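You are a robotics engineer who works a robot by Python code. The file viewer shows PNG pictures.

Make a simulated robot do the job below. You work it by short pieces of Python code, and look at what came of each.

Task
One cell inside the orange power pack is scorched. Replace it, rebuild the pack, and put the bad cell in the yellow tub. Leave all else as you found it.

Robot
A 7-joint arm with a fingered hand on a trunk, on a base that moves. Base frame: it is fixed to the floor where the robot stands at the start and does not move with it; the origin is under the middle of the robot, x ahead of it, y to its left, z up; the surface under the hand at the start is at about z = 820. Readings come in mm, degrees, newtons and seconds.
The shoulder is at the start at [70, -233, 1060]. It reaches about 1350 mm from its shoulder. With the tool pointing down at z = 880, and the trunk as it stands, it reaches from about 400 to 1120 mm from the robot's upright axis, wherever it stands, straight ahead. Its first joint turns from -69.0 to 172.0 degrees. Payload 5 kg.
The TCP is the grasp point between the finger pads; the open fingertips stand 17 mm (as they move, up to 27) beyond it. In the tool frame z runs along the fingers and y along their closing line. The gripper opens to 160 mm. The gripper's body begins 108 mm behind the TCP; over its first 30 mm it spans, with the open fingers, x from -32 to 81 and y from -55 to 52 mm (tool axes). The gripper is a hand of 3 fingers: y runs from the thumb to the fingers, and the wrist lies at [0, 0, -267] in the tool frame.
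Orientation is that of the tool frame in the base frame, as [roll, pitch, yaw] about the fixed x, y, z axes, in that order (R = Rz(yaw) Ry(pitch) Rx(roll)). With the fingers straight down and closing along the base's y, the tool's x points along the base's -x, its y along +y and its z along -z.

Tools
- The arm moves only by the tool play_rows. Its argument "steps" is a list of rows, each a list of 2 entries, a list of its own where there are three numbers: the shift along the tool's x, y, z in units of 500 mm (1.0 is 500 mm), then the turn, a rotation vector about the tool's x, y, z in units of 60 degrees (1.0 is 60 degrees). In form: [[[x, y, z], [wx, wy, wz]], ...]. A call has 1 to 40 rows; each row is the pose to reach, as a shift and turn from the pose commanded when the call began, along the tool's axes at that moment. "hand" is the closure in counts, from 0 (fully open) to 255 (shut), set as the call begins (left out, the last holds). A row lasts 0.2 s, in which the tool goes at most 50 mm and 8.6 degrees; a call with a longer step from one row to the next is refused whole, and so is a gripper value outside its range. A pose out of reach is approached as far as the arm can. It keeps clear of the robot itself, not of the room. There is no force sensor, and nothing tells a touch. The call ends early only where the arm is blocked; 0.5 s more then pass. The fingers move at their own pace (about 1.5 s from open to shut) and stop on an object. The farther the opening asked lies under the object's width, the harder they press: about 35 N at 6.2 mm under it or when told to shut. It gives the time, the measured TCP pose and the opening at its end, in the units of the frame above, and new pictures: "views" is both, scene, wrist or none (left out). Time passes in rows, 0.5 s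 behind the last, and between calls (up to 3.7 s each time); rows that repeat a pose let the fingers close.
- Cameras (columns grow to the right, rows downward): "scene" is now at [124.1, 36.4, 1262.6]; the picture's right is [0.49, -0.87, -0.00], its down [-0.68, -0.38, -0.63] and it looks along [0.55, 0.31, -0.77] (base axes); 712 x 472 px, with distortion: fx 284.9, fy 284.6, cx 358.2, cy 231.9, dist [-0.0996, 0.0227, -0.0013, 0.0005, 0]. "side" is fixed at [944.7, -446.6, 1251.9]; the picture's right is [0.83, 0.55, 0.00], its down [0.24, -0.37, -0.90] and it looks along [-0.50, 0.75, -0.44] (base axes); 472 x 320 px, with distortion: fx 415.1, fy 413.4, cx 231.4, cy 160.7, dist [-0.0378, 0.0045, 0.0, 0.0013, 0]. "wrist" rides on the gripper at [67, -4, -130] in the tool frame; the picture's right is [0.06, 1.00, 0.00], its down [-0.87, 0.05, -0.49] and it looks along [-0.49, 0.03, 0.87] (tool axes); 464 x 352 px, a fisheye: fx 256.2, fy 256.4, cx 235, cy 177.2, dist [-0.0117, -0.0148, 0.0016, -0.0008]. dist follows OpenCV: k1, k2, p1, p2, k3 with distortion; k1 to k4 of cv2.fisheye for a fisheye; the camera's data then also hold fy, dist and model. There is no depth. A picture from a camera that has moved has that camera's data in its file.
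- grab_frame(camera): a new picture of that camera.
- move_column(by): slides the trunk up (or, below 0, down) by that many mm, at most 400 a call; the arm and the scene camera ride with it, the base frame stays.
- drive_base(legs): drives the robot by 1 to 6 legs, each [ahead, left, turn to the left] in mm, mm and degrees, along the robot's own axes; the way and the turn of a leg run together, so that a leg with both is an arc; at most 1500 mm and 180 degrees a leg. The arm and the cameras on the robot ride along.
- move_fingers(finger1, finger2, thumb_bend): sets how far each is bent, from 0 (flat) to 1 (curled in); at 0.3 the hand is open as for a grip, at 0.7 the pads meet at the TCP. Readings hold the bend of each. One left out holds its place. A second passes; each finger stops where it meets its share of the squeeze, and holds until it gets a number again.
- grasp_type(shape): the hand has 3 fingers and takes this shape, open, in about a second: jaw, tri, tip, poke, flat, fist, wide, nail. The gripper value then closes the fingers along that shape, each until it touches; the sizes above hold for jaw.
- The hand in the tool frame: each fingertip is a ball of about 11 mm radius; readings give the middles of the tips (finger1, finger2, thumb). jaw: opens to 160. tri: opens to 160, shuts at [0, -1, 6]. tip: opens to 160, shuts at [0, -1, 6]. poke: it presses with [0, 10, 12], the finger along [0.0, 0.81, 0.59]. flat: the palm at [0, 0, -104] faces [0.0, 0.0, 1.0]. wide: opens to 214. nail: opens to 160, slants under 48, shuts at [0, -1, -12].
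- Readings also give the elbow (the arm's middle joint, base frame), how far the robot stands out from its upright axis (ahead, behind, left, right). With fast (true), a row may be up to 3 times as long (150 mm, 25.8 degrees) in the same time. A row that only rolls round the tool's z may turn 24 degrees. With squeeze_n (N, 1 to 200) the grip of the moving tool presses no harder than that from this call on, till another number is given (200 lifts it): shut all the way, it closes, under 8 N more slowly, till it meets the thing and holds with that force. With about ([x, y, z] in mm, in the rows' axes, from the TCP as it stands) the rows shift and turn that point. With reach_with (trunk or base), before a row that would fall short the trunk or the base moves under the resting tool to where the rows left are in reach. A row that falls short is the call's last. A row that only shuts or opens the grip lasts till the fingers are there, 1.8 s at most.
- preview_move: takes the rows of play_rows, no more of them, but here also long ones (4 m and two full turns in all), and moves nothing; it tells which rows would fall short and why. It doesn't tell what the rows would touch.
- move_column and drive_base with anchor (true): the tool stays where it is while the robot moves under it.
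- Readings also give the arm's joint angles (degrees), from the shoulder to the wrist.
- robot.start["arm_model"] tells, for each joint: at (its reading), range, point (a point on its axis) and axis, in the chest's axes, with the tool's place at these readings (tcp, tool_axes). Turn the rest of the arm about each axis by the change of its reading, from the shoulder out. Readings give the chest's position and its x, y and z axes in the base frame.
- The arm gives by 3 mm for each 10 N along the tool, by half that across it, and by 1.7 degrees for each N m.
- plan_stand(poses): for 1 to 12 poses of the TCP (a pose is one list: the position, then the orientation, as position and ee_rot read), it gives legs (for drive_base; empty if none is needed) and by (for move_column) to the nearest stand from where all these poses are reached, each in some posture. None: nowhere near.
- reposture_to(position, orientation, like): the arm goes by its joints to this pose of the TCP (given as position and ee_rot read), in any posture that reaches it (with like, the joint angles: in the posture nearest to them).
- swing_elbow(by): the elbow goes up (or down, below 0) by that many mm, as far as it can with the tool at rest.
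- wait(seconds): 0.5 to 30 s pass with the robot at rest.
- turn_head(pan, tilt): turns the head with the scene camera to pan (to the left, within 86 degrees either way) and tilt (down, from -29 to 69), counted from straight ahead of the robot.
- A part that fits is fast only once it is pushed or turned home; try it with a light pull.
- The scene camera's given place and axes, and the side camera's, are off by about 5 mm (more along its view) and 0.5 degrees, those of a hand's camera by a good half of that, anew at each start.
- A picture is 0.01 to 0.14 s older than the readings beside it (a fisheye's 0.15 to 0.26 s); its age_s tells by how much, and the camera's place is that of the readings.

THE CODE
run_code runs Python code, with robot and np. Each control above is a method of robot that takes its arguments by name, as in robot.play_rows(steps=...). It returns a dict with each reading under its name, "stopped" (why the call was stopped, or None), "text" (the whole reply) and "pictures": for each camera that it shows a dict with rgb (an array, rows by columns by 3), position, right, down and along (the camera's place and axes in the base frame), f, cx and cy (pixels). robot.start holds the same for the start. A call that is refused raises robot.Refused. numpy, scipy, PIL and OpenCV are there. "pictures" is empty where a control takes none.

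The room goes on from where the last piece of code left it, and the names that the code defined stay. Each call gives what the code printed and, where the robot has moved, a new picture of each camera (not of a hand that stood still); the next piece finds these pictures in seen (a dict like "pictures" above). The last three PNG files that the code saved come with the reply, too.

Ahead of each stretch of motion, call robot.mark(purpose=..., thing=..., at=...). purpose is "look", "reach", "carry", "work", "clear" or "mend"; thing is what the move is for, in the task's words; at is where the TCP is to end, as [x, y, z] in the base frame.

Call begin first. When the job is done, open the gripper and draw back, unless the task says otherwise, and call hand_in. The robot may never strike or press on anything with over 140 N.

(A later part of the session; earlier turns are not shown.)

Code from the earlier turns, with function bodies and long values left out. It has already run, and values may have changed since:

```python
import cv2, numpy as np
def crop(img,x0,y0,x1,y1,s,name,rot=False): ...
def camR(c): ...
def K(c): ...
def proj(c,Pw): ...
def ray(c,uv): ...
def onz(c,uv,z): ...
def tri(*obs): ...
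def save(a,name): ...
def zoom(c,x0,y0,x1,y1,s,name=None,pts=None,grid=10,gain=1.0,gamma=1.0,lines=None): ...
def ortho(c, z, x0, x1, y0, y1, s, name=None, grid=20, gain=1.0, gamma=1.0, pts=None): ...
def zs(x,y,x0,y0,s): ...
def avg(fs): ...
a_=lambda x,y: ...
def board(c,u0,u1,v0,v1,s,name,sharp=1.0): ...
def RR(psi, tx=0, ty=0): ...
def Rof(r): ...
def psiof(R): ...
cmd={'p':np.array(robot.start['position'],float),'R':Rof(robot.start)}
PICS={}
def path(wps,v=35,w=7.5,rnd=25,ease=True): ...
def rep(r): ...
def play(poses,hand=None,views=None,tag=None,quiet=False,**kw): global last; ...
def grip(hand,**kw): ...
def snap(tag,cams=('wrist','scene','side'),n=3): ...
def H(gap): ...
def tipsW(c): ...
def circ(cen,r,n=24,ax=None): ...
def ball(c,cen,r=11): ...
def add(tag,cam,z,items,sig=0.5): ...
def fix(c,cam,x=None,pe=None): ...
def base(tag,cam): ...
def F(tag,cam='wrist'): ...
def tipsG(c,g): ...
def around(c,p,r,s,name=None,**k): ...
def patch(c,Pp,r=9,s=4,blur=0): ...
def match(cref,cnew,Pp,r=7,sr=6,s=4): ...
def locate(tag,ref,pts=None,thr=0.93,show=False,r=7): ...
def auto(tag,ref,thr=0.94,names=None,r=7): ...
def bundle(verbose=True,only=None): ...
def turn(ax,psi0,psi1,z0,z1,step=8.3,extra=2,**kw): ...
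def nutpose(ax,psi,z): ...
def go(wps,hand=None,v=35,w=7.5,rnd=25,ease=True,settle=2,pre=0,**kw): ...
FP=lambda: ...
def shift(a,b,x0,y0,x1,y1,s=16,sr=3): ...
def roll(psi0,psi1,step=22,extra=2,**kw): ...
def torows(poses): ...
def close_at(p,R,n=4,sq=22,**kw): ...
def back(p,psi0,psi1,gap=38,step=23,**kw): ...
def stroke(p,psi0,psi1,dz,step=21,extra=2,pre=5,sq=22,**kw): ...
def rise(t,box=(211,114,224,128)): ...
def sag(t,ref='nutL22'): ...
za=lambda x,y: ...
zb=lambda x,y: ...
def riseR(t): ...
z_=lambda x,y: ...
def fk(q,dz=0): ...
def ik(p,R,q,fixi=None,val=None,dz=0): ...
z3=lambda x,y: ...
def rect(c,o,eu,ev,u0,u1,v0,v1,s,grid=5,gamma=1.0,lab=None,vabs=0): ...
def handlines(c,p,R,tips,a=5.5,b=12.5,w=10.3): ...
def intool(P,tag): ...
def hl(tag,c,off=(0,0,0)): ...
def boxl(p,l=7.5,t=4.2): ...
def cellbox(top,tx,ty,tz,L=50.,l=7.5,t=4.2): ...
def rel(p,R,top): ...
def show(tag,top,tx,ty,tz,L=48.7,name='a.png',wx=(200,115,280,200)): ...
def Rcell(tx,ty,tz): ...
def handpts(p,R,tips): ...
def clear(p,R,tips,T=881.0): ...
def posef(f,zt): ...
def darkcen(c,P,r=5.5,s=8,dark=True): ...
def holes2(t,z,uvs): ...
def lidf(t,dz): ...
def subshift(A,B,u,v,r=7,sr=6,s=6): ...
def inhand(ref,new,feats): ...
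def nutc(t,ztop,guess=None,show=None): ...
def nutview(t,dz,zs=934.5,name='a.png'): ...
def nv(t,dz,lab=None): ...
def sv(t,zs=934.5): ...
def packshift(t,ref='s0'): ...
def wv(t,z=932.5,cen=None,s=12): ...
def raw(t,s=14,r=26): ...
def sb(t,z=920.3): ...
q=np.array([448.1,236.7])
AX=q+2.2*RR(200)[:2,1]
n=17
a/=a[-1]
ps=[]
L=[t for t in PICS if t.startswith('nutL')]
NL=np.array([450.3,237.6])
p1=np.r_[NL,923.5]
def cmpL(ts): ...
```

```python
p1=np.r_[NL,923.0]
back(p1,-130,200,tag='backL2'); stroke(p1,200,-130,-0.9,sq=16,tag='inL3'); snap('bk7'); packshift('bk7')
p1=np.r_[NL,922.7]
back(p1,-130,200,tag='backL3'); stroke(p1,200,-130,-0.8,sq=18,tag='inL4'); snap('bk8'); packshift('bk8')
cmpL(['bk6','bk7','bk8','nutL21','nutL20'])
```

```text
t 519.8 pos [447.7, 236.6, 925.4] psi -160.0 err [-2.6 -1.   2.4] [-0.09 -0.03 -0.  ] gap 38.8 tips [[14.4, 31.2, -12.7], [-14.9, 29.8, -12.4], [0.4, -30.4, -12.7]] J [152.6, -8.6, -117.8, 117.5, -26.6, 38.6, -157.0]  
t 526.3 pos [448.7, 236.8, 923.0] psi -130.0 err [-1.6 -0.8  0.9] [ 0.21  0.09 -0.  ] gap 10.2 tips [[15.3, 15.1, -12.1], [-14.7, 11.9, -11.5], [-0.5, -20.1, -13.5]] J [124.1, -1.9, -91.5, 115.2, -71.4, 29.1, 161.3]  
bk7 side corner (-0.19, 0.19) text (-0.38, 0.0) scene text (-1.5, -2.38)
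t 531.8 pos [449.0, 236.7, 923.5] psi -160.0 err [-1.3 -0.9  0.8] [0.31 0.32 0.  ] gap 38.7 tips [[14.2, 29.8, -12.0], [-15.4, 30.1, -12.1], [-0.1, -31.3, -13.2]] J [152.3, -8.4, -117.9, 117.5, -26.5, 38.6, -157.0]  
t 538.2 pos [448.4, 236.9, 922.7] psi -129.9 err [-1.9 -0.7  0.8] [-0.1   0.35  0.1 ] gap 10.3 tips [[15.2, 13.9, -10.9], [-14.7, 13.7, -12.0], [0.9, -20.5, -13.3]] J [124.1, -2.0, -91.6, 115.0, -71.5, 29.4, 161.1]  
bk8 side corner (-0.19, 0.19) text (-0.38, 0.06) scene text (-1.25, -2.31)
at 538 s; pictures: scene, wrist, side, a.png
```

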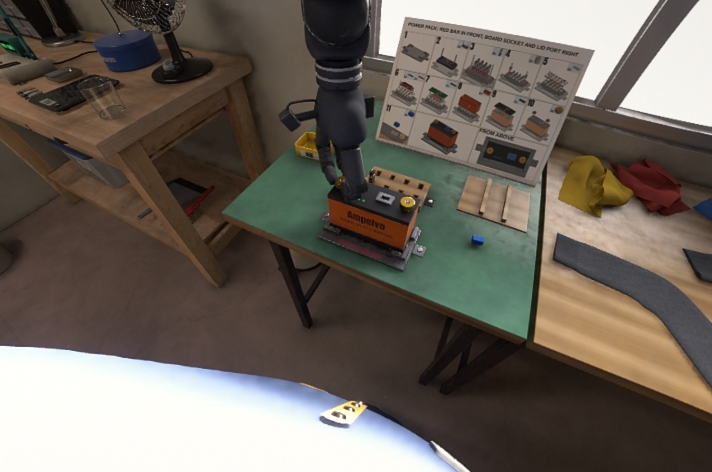

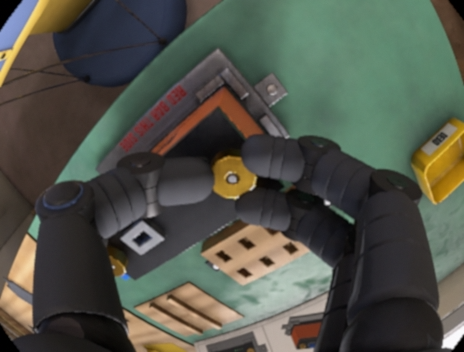

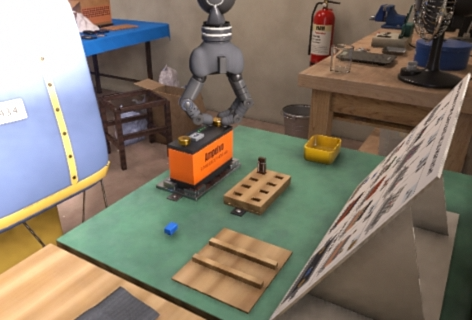

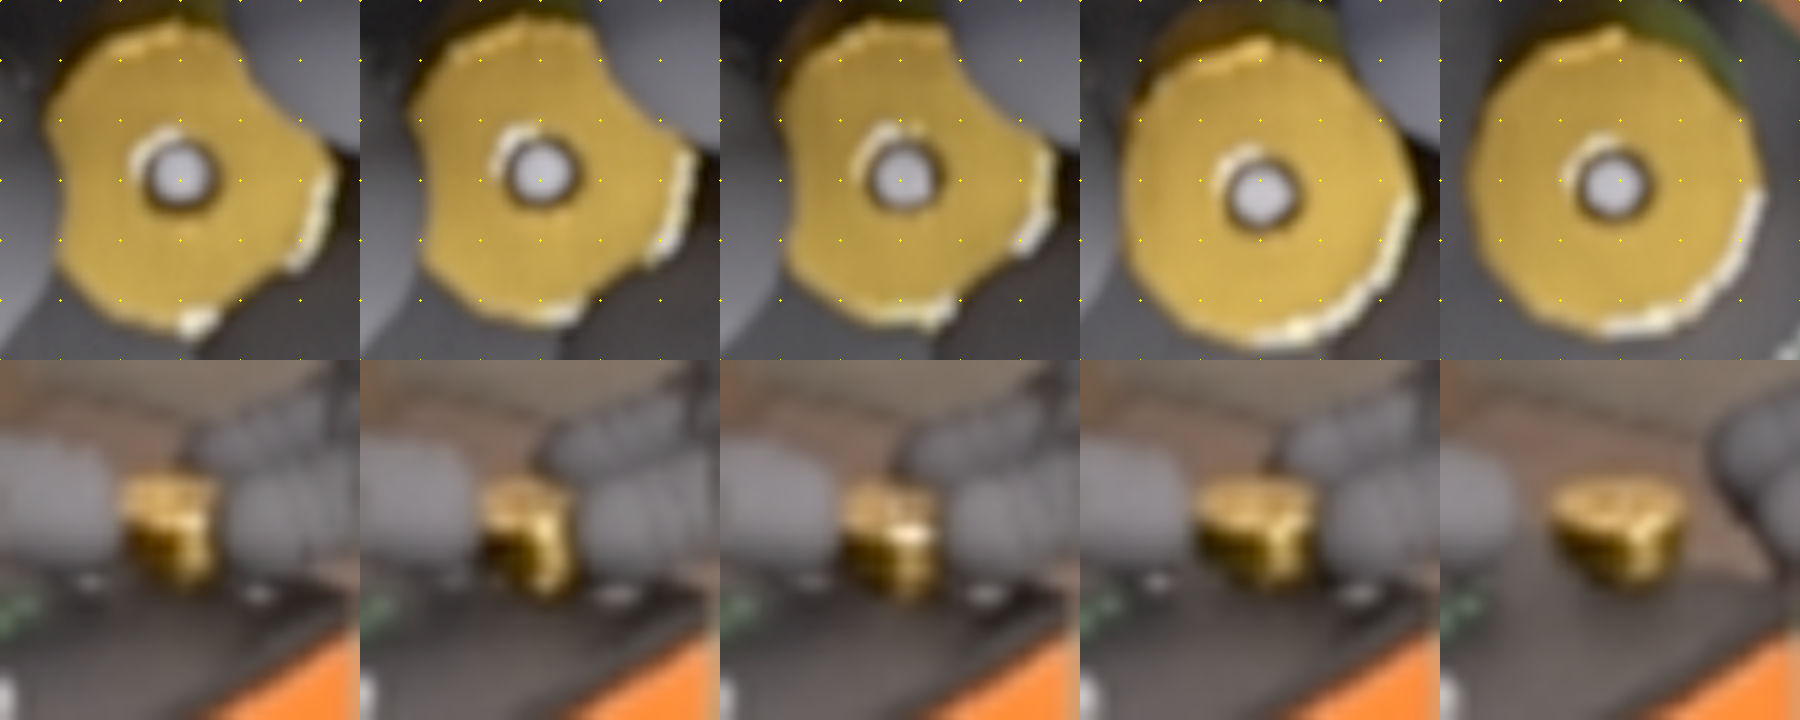

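```python
p1=np.r_[NL,922.6]
back(p1,-130,200,tag='backL4'); stroke(p1,200,-10,-0.5,step=17,sq=25,tag='inL5'); snap('bk9'); packshift('bk9')
p=cmd['p'].copy()
play([(p,RR(a)) for a in (-16,-28,-40,-50,-55,-55,-55)],tag='inL5b'); snap('bk10'); packshift('bk10')
def raw(t,s=14,r=26,dz=10): return around(F(t),PICS[t]['wrist']['cp']+[0,0,dz],r,s,gamma=.8,grid=0)
save(np.hstack([raw('bk9'),raw('bk10')]),'a.png')
```

```text
t 543.6 pos [448.1, 236.3, 924.3] psi -160.1 err [-2.2 -1.3  1.7] [-0.16  0.15 -0.1 ] gap 37.2 tips [[15.0, 29.5, -12.2], [-14.8, 28.9, -12.3], [0.1, -30.7, -13.1]] J [152.5, -8.5, -117.9, 117.4, -26.6, 38.8, -157.0]  
t 549.2 pos [448.7, 238.7, 923.7] psi -10.3 err [-1.6  1.1  1.6] [ 0.1  -0.02 -0.3 ] gap 10.1 tips [[15.4, 14.8, -12.4], [-14.4, 12.7, -11.3], [-0.2, -21.0, -14.4]] J [132.9, -2.6, -99.5, 115.9, -59.0, 32.9, 44.2]  
bk9 side corner (-0.44, 0.38) text (-0.62, 0.0) scene text (-0.88, -2.88)
t 550.7 pos [449.8, 237.0, 923.0] psi -54.6 err [-0.5 -0.6  0.9] [-0.13 -0.34  0.4 ] gap 9.5 tips [[15.2, 13.6, -11.0], [-14.4, 12.7, -11.3], [-0.2, -21.0, -14.4]] J [129.3, -2.4, -96.2, 115.6, -64.5, 31.3, 87.4]  
bk10 side corner (-0.88, 0.06) text (-0.94, 0.0) scene text (-1.44, -2.25)
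at 551 s; pictures: scene, wrist, side, a.png
```

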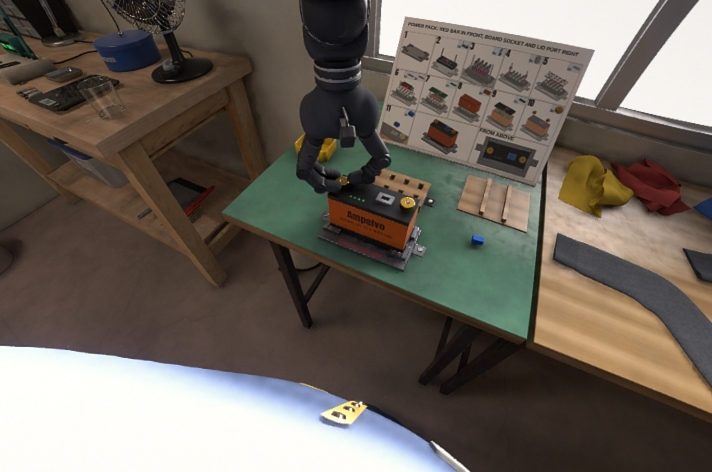

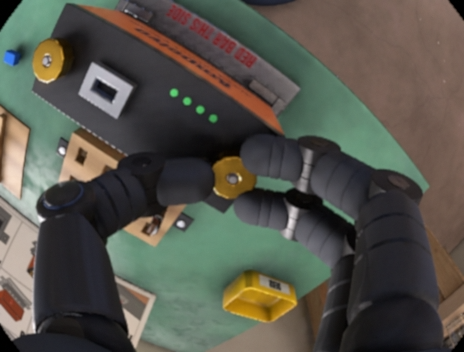

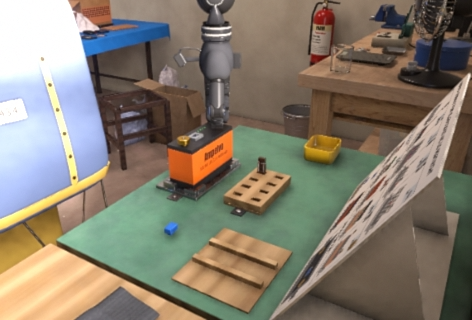

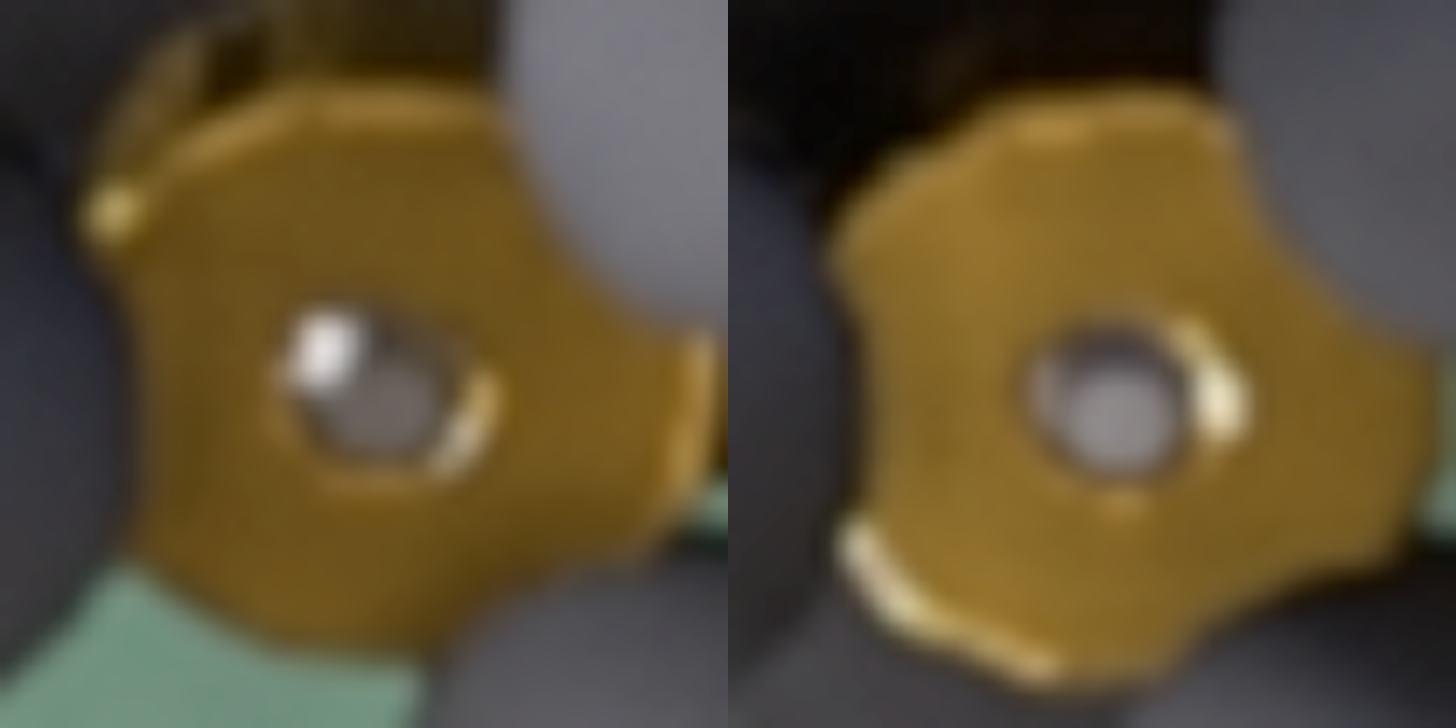

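```python
play([(p,RR(a)) for a in (-59,-63,-67,-67,-67)],tag='inL5c'); snap('bk11'); packshift('bk11')
save(np.hstack([raw('bk10'),raw('bk11')]),'a.png')
save(np.hstack([wv('bk10',s=18),wv('bk11',s=18)]),'b.png')
```

```text
t 551.8 pos [449.2, 237.2, 922.7] psi -66.8 err [-1.1 -0.4  0.6] [-0.28 -0.12  0.2 ] gap 9.5 tips [[15.2, 13.6, -11.0], [-14.4, 12.7, -11.3], [-0.2, -21.0, -14.4]] J [128.6, -2.4, -95.6, 115.3, -65.6, 31.3, 99.2]  
bk11 side corner (-0.88, 0.06) text (-0.88, 0.06) scene text (-1.62, -2.62)
at 552 s; pictures: scene, wrist, side, a.png, b.png
```

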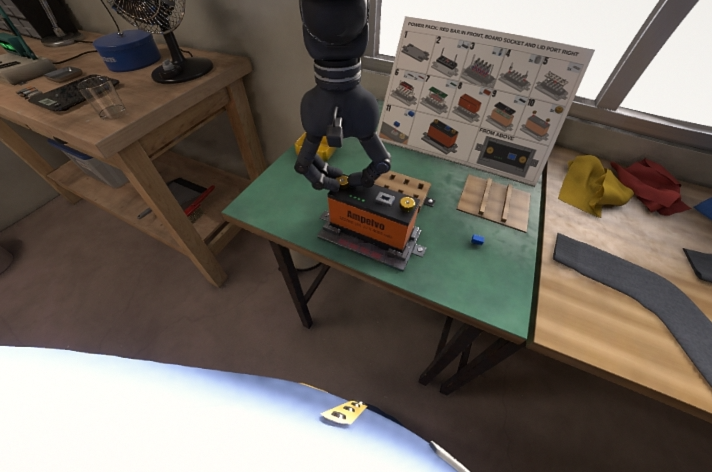

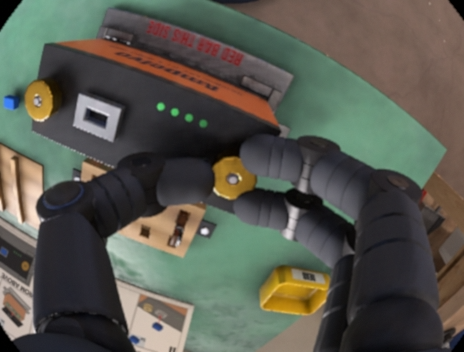

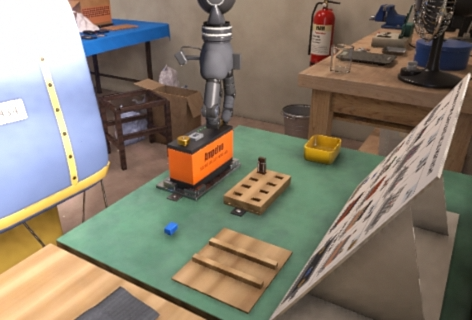

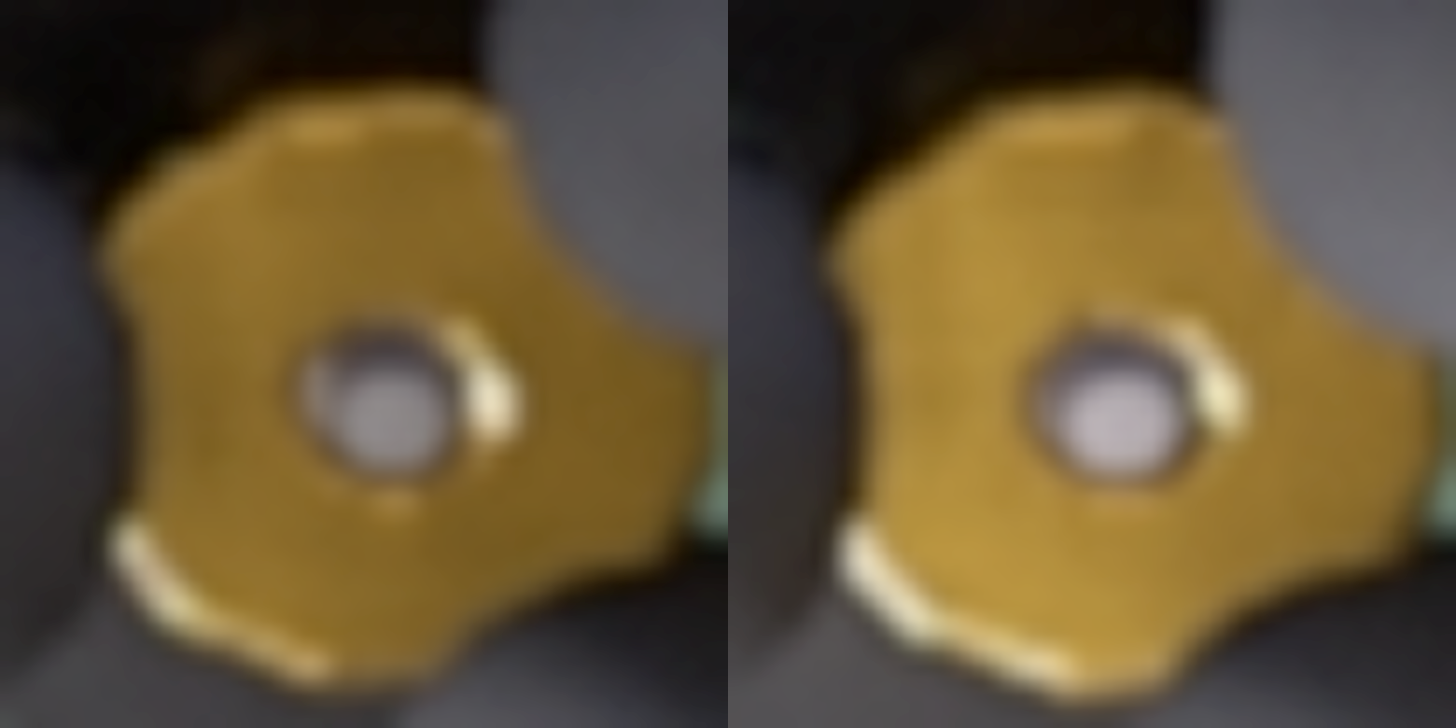

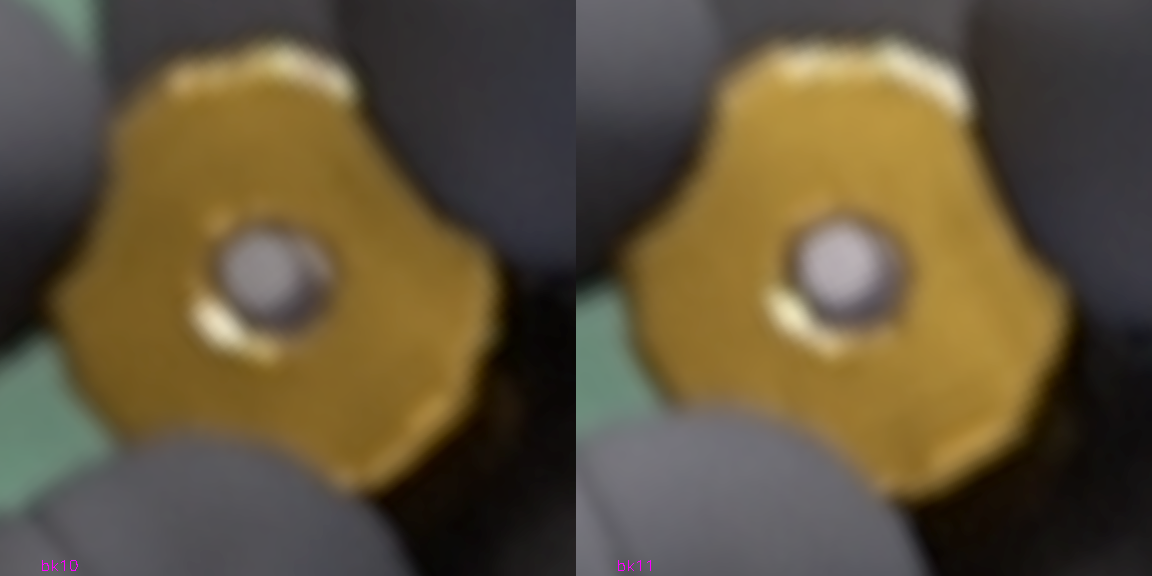

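```python
play([(p,RR(a)) for a in (-72,-79,-86,-89,-89,-89)],tag='inL5d'); snap('bk12'); packshift('bk12')
save(np.hstack([raw('bk11'),raw('bk12')]),'a.png')
save(np.hstack([wv('bk11',s=18),wv('bk12',s=18)]),'b.png')
```

```text
t 553.2 pos [448.1, 236.5, 923.1] psi -88.9 err [-2.2 -1.1  1. ] [ 0.  -0.2  0.1] gap 9.9 tips [[15.0, 11.4, -12.1], [-14.6, 13.9, -11.9], [0.3, -20.5, -12.5]] J [126.9, -2.2, -94.0, 115.4, -67.9, 30.2, 121.0]  
bk12 side corner (-0.69, 0.12) text (-0.56, 0.0) scene text (-1.5, -3.0)
at 553 s; pictures: scene, wrist, side, a.png, b.png
```

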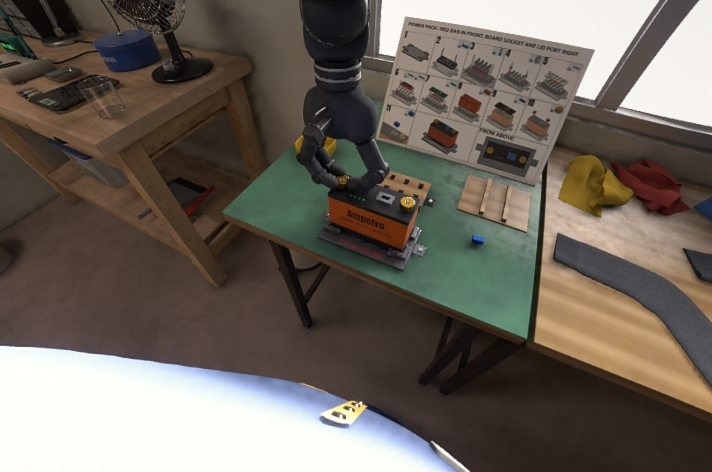

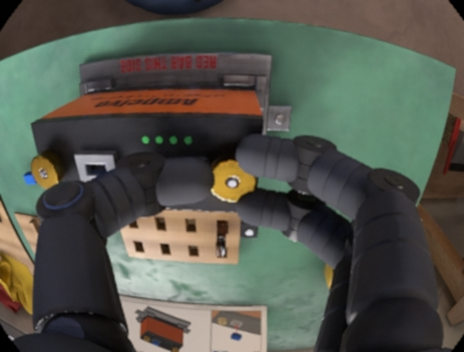

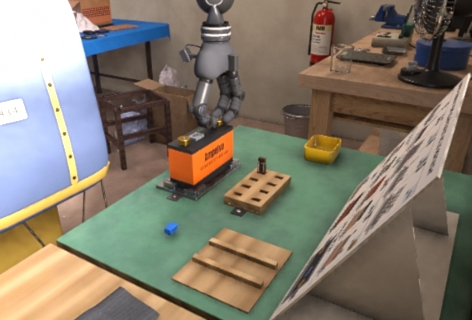

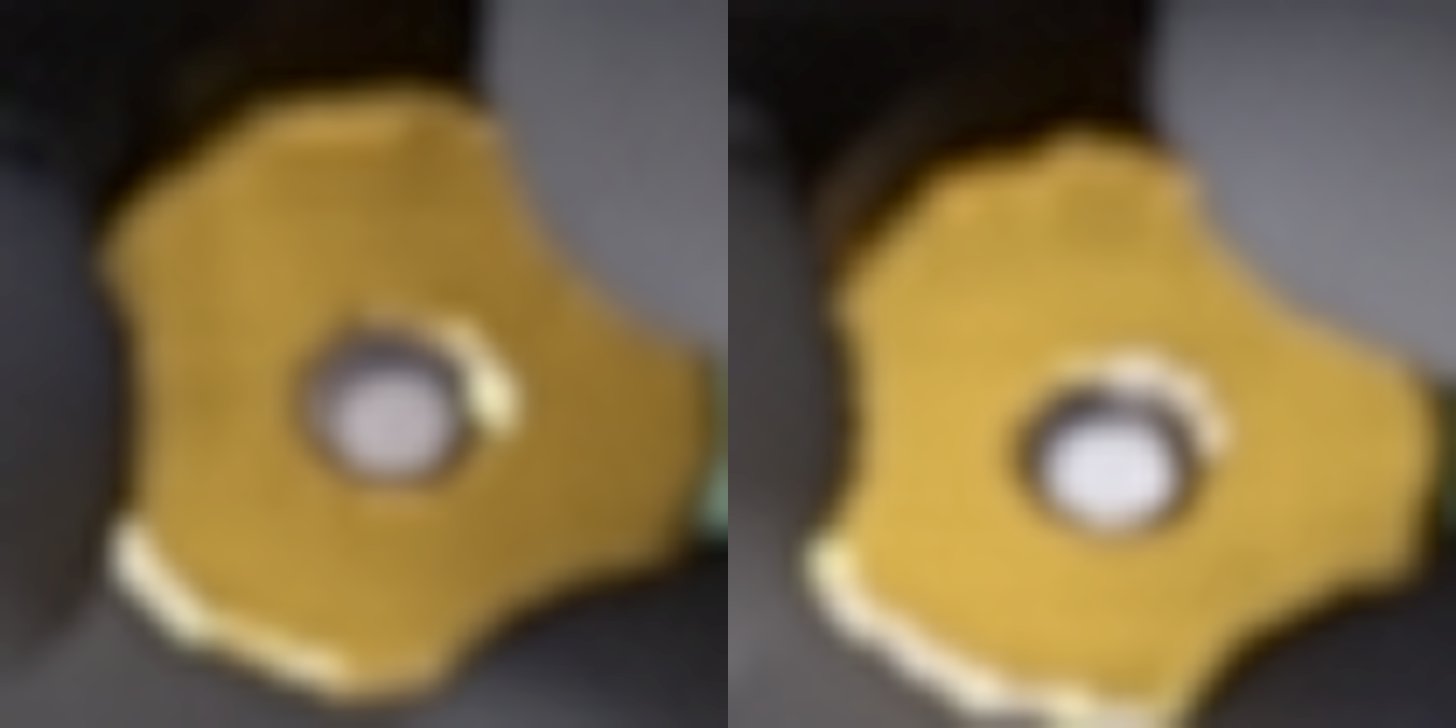

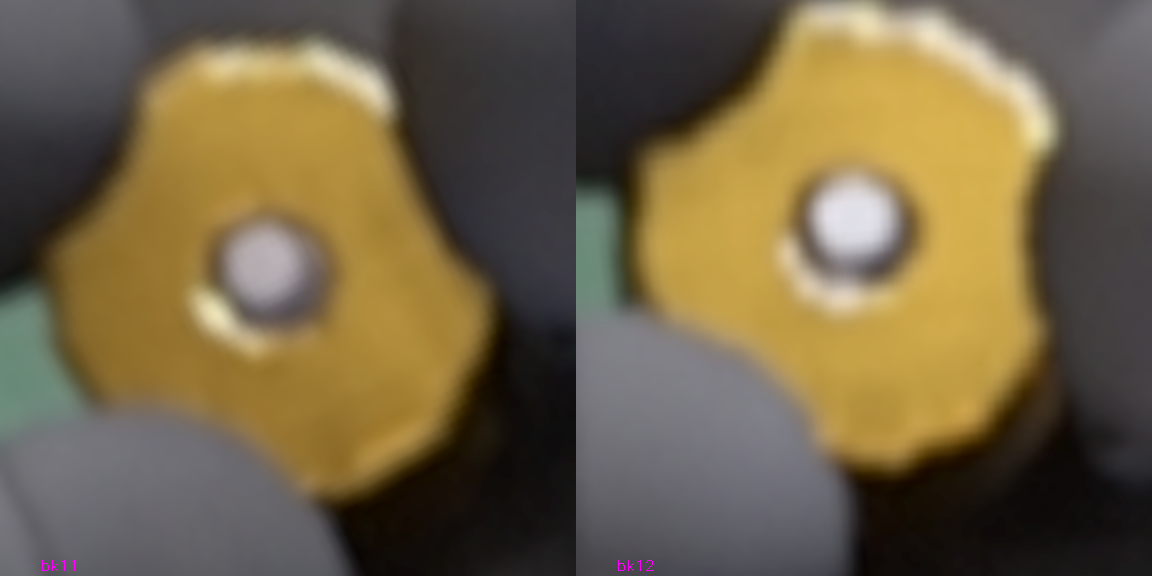

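```python
play([(p,RR(a)) for a in (-93,-97,-101,-101,-101)],tag='inL5e'); snap('bk13'); packshift('bk13')
save(np.hstack([raw('bk12'),raw('bk13')]),'a.png')
save(np.hstack([wv('bk12',s=18,cen=NL+[2,0]),wv('bk13',s=18,cen=NL+[2,0])]),'b.png')
```

```text
t 554.7 pos [448.4, 236.6, 923.4] psi -100.3 err [-1.9 -1.   1.3] [-0.22 -0.06  0.7 ] gap 9.5 tips [[14.9, 9.6, -12.9], [-15.1, 14.7, -12.7], [0.3, -20.5, -12.5]] J [125.9, -2.3, -93.1, 115.1, -69.5, 30.1, 132.0]  
bk13 side corner (-0.38, 0.44) text (-0.25, -0.12) scene text (-0.69, -3.0)
at 555 s; pictures: scene, wrist, side, a.png, b.png
```

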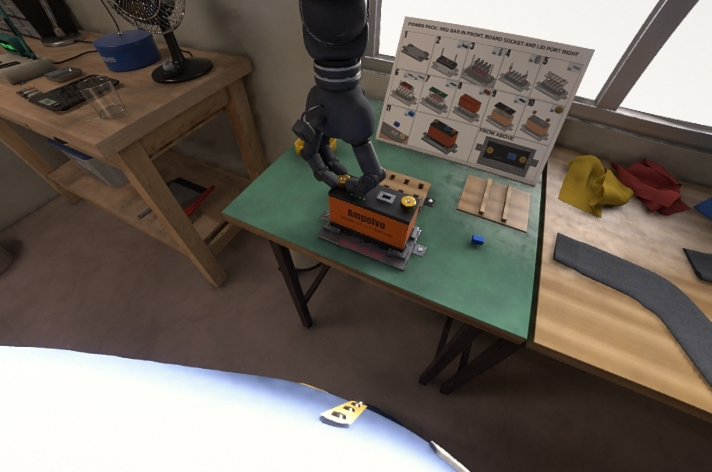

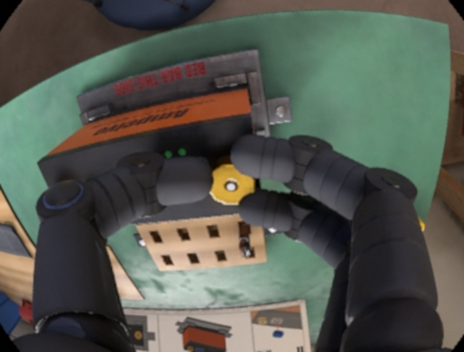

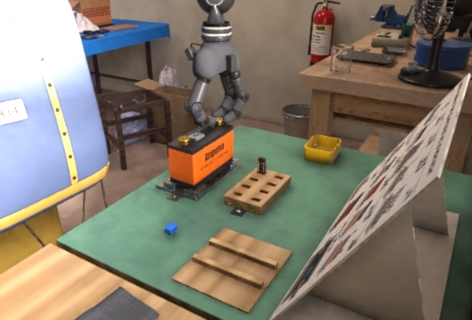

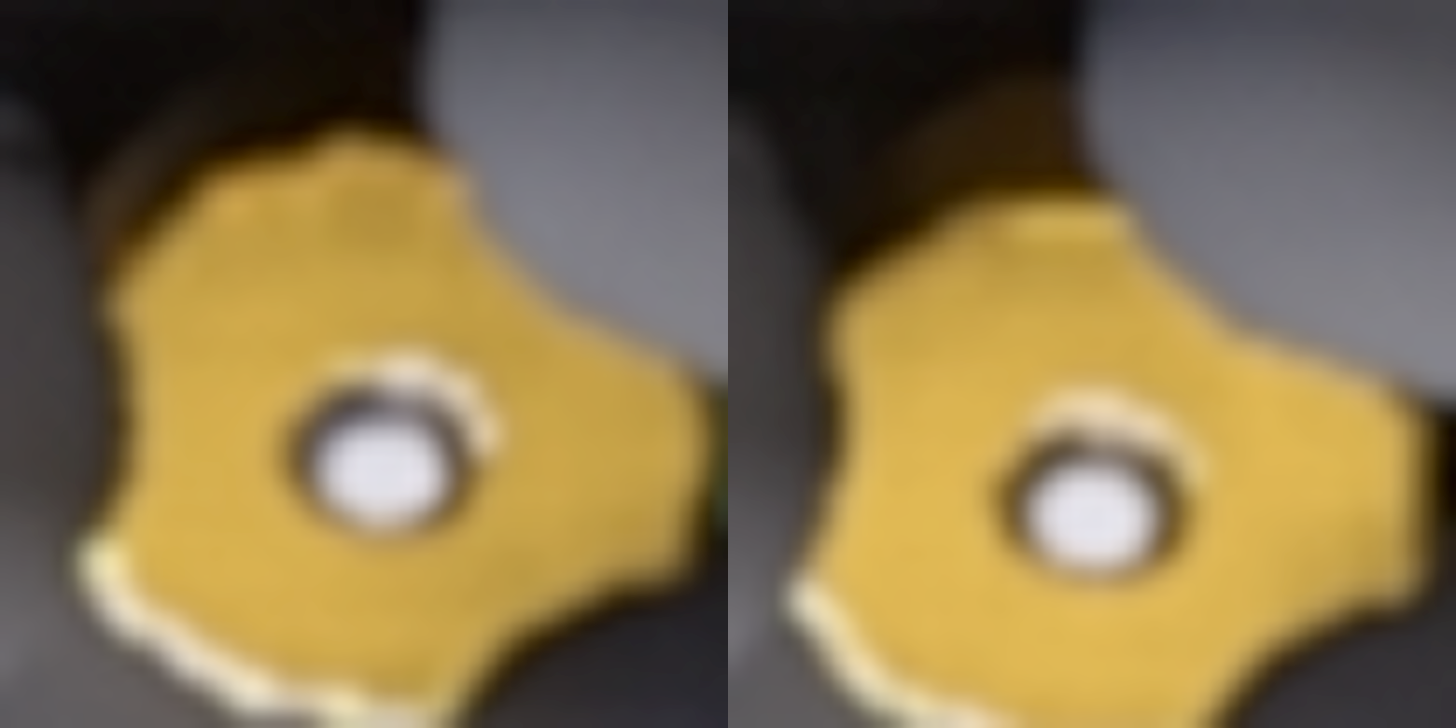

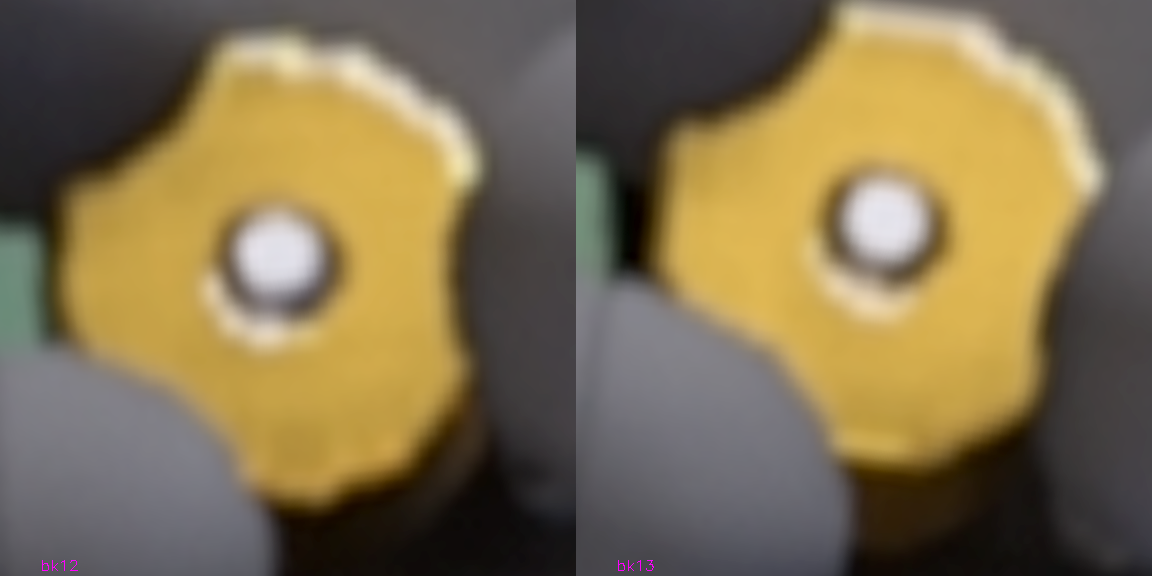

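```python
robot.mark(purpose="clear",thing="left nut",at=[455,225,975])
play([(p,RR(a)) for a in (-97,-91,-86,-84)],tag='easeL')
ps=[(p,RR(-84)),(p,RR(-84)),(p+[0,0,3],RR(-84))]
cmd0=dict(cmd); cmd['p']=p+[0,0,3]; cmd['R']=RR(-84)
ps+=path([((p[0],p[1],955),RR(-80)),((458,215,985),RR(-60))],v=22); cmd.update(cmd0)
play(ps+[ps[-1]]*2,hand=H(38),tag='relNL')
snap('bk14'); packshift('bk14')
save(np.hstack([around(F(t,'side'),[453,178,890],48,6,gamma=.8,grid=0) for t in ['overplug','bk14']]),'a.png')
ims=[]
for t in ['plug4','plug5','plug8','plug9']:
    ims.append(np.vstack([around(F(t),PICS[t]['wrist']['cp']+[0,0,-5],45,4,gamma=.8,grid=0),around(F(t,'side'),PICS[t]['wrist']['cp']+[0,0,-5],18,10,gamma=.8,grid=0)])); print(t,PICS[t]['wrist']['tips'].tolist())
save(np.hstack(ims),'b.png')
save(np.hstack([around(F('bk14','side'),[530,-15,828],14,20,gamma=.8,grid=0),around(F('bk14','scene'),[530,-15,828],14,20,gamma=.8,grid=0),ortho(F('plug9'),836,510,550,-35,5,14,grid=5,gamma=.8)]),'c.png')
```

```text
t 555.8 pos [449.8, 237.4, 923.2] psi -84.2 err [-0.5 -0.2  1.1] [ 0.   0.  -0.2] gap 8.9 tips [[15.4, 11.1, -13.1], [-14.4, 13.5, -10.9], [-0.1, -20.8, -12.3]] J [127.2, -2.1, -94.3, 115.3, -67.4, 30.5, 116.4]  
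t 559.8 pos [457.4, 214.3, 986.0] psi -60.3 err [-0.6 -0.7  1. ] [ 0.48  0.16 -0.3 ] gap 38.7 tips [[14.2, 30.6, -12.0], [-14.7, 30.9, -11.9], [0.0, -31.6, -12.8]] J [132.8, 1.8, -93.8, 114.8, -66.8, 36.9, 89.6]  
bk14 side corner (0.0, 0.06) text (0.06, 0.0) scene text (-1.81, -3.0)
plug4 [[14.5, 15.0, 6.5], [-14.8, 13.5, 7.3], [-0.5, -16.9, 4.3]]
plug5 [[15.0, 14.7, 6.8], [-14.7, 13.5, 6.2], [0.4, -16.2, 4.9]]
plug8 [[15.0, 13.7, 5.0], [-15.2, 12.5, 6.7], [0.4, -16.2, 4.9]]
plug9 [[15.6, 29.9, 6.4], [-15.7, 29.9, 6.3], [-0.3, -30.3, 4.8]]
at 560 s; pictures: scene, wrist, side, a.png, b.png, c.png
```

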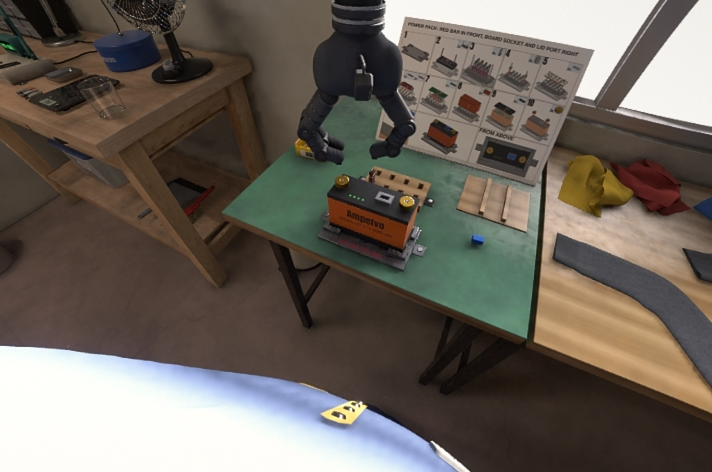

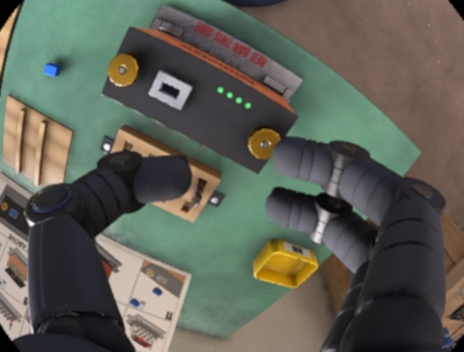

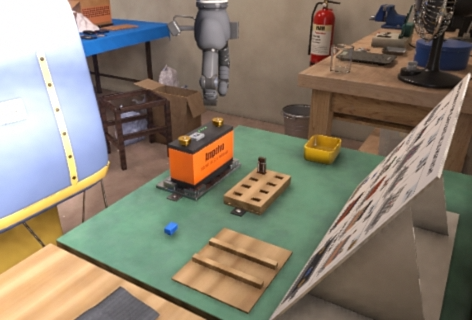

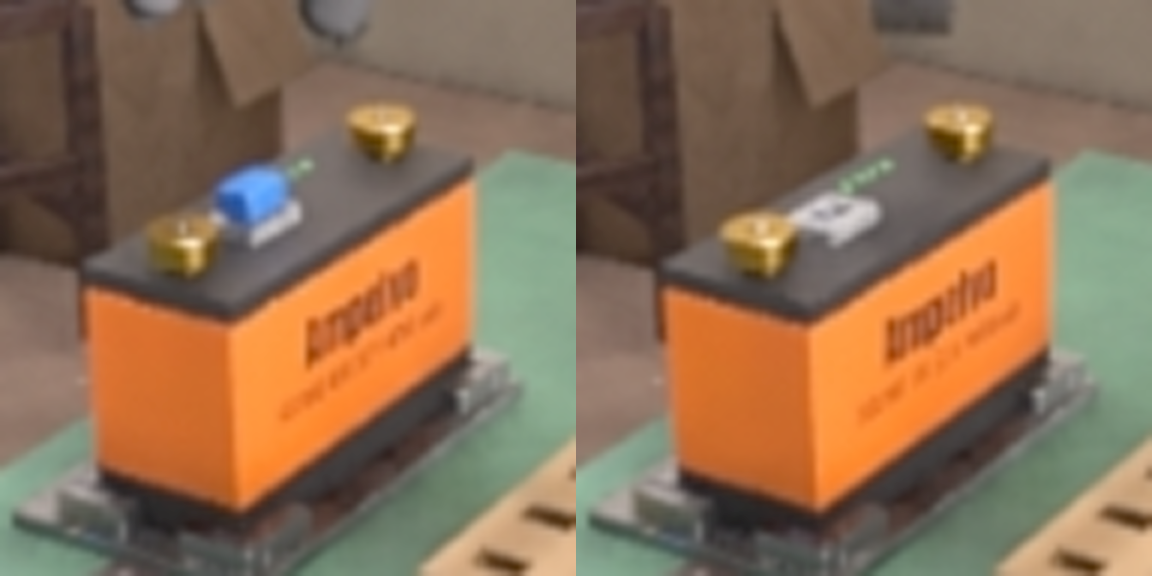

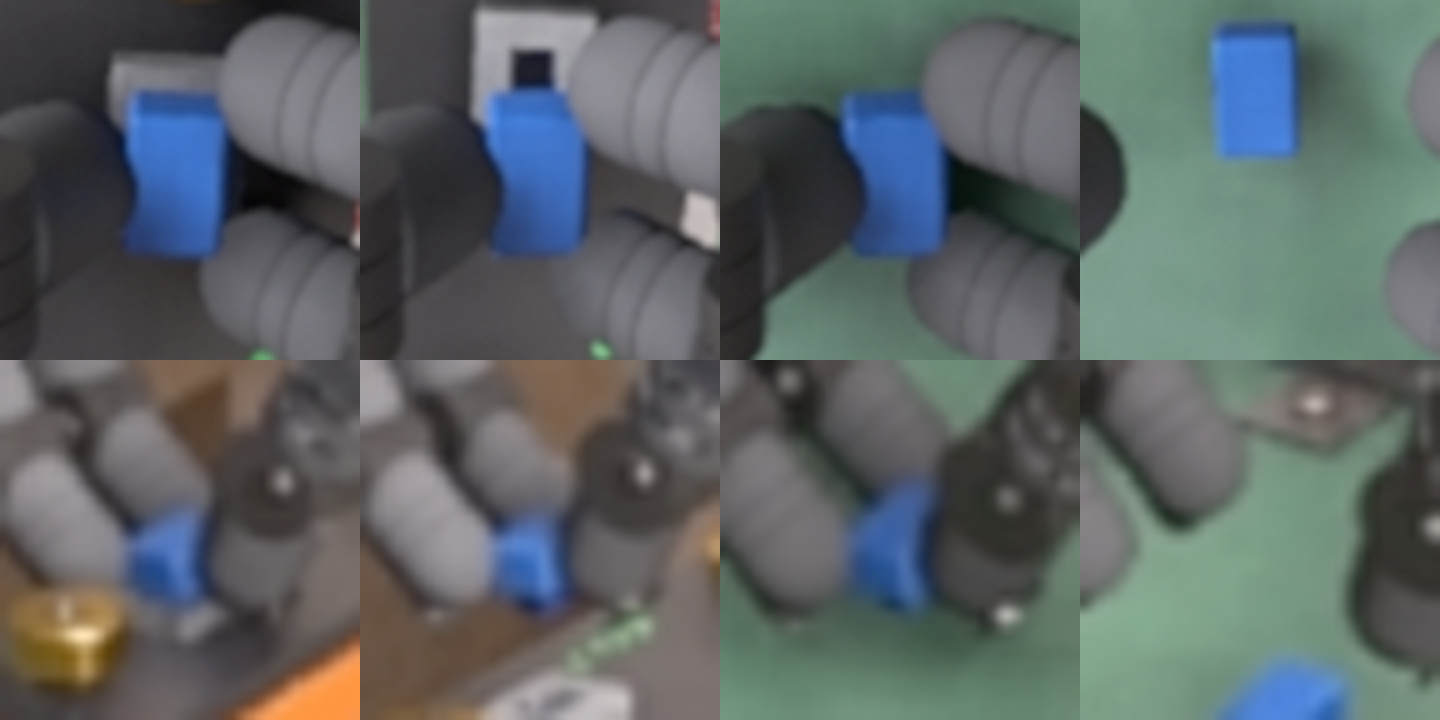

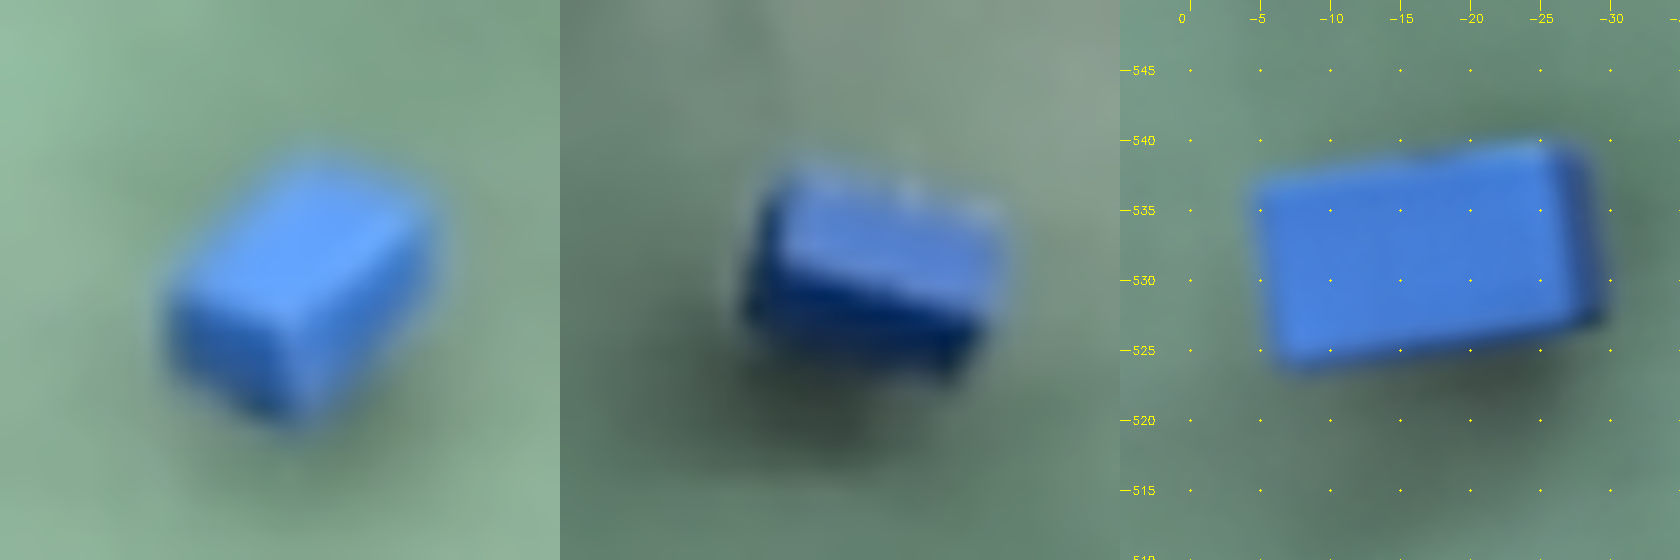

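```python
ims=[]
for t in ['plug9','nutR15','rr3','rr4']:
    ims.append(np.vstack([ortho(F(t),z,514,548,-33,1,11,grid=5,gamma=.8) for z in (836,838)]))
save(np.hstack(ims),'a.png')
for t in ['plug3','plug4','plug5','plug6','plug7','plug8']: print(t,PICS[t]['wrist']['cp'],(PICS[t]['wrist']['tcp']-PICS[t]['wrist']['cp']).round(1))
save(np.hstack([ortho(F('plug2'),937,436,472,138,176,13,grid=5,gamma=.8),ortho(F('bk14'),926.6,436,472,138,176,13,grid=5,gamma=.8),ortho(F('bk14'),836,514,550,-35,3,13,grid=5,gamma=.8)]),'b.png')
locate('bk14','rr13',show=True)
```

```text
plug3 [453.3 157.4 938.5] [-0.9  1.5  1.2]
plug4 [453.3 157.4 938.5] [0.  1.4 2.5]
plug5 [453.3 157.4 965. ] [-0.6  0.   1.1]
plug6 [530. -15. 848.] [-0.4  0.9  0.6]
plug7 [530. -15. 835.] [-0.1  2.2  4. ]
plug8 [530. -15. 835.] [0.  2.2 4. ]
TCP off cmd [-2.3  -0.28  1.81] rot [ 0.36 -0.13 -0.1 ] n 6 inl 5 {'hB4': 0.8, 'rackBL': 0.3, 'rboltR': 0.2, 'restFR': 0.2, 'railRFl': 0.2, 'railRFr': 0.1}
at 560 s; pictures: a.png, b.png
```

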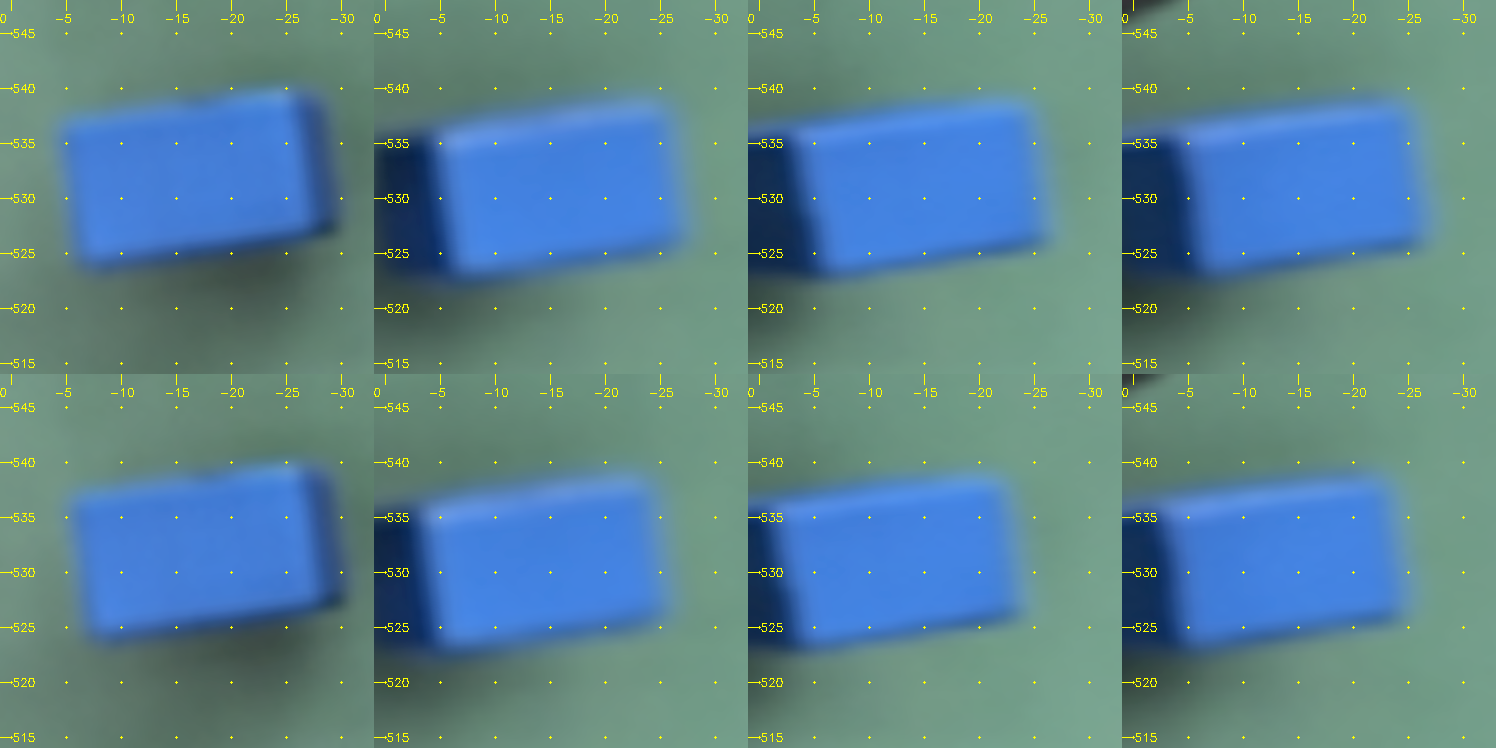

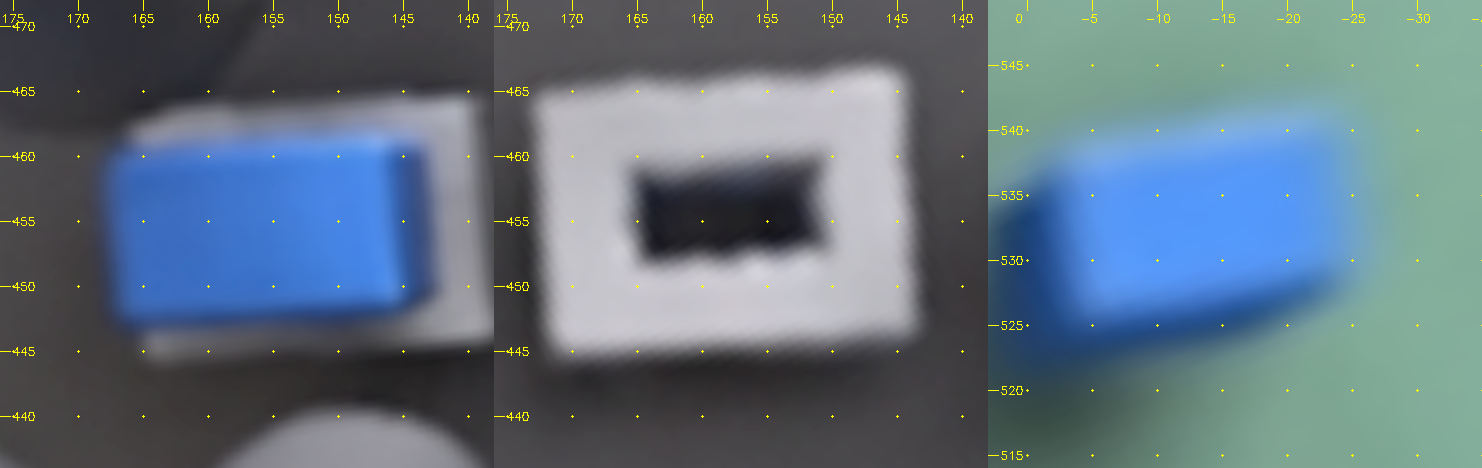

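```python
robot.mark(purpose="reach",thing="blue plug",at=[531.5,-15.7,838])
r=robot.grasp_type(shape='tip'); last=r; print(r['fingertips'])
RP=RR(7.8,-3)
go([((500,70,985),RR(-15)),((531,-15.7,925),RP),((531,-15.7,880),None),((531,-15.7,848),None,12)],hand=H(34),v=32,settle=3,squeeze_n=10,tag='overPlug2')
snap('pp1')
locate('pp1','plug9',show=True)
save(np.hstack([ortho(F('pp1'),835.8,511,551,-36,4,13,grid=5,gamma=.8),around(F('pp1','side'),[531,-15.7,835],20,13,gamma=.8,grid=0)]),'a.png')
```

```text
[[15.4, 86.2, 7.2], [-15.0, 85.7, 7.3], [0.0, -88.9, 6.1]]
t 564.7 pos [529.3, -15.6, 848.4] psi 7.5 err [-1.7  0.1  0.4] [ 0.2   0.03 -0.3 ] gap 34.6 tips [[15.3, 27.8, 6.5], [-14.9, 26.7, 6.4], [0.6, -29.0, 5.4]] J [127.8, 21.5, -113.2, 128.8, -61.3, 25.0, 8.2]  
TCP off cmd [-0.97 -0.75 -1.  ] rot [ 0.02 -0.09 -0.37] n 12 inl 11 {'hB4': 1.0, 'hF1': 0.1, 'hF2': 0.6, 'hF3': 0.4, 'rboltR': 0.0, 'restBL': 0.3, 'baseBRb': 0.4, 'rackFR': 0.3, 'rackFRb': 0.3, 'railLFr': 0.1, 'railRFl': 0.1, 'railRFr': 0.2}
at 565 s; pictures: scene, wrist, side, a.png
```

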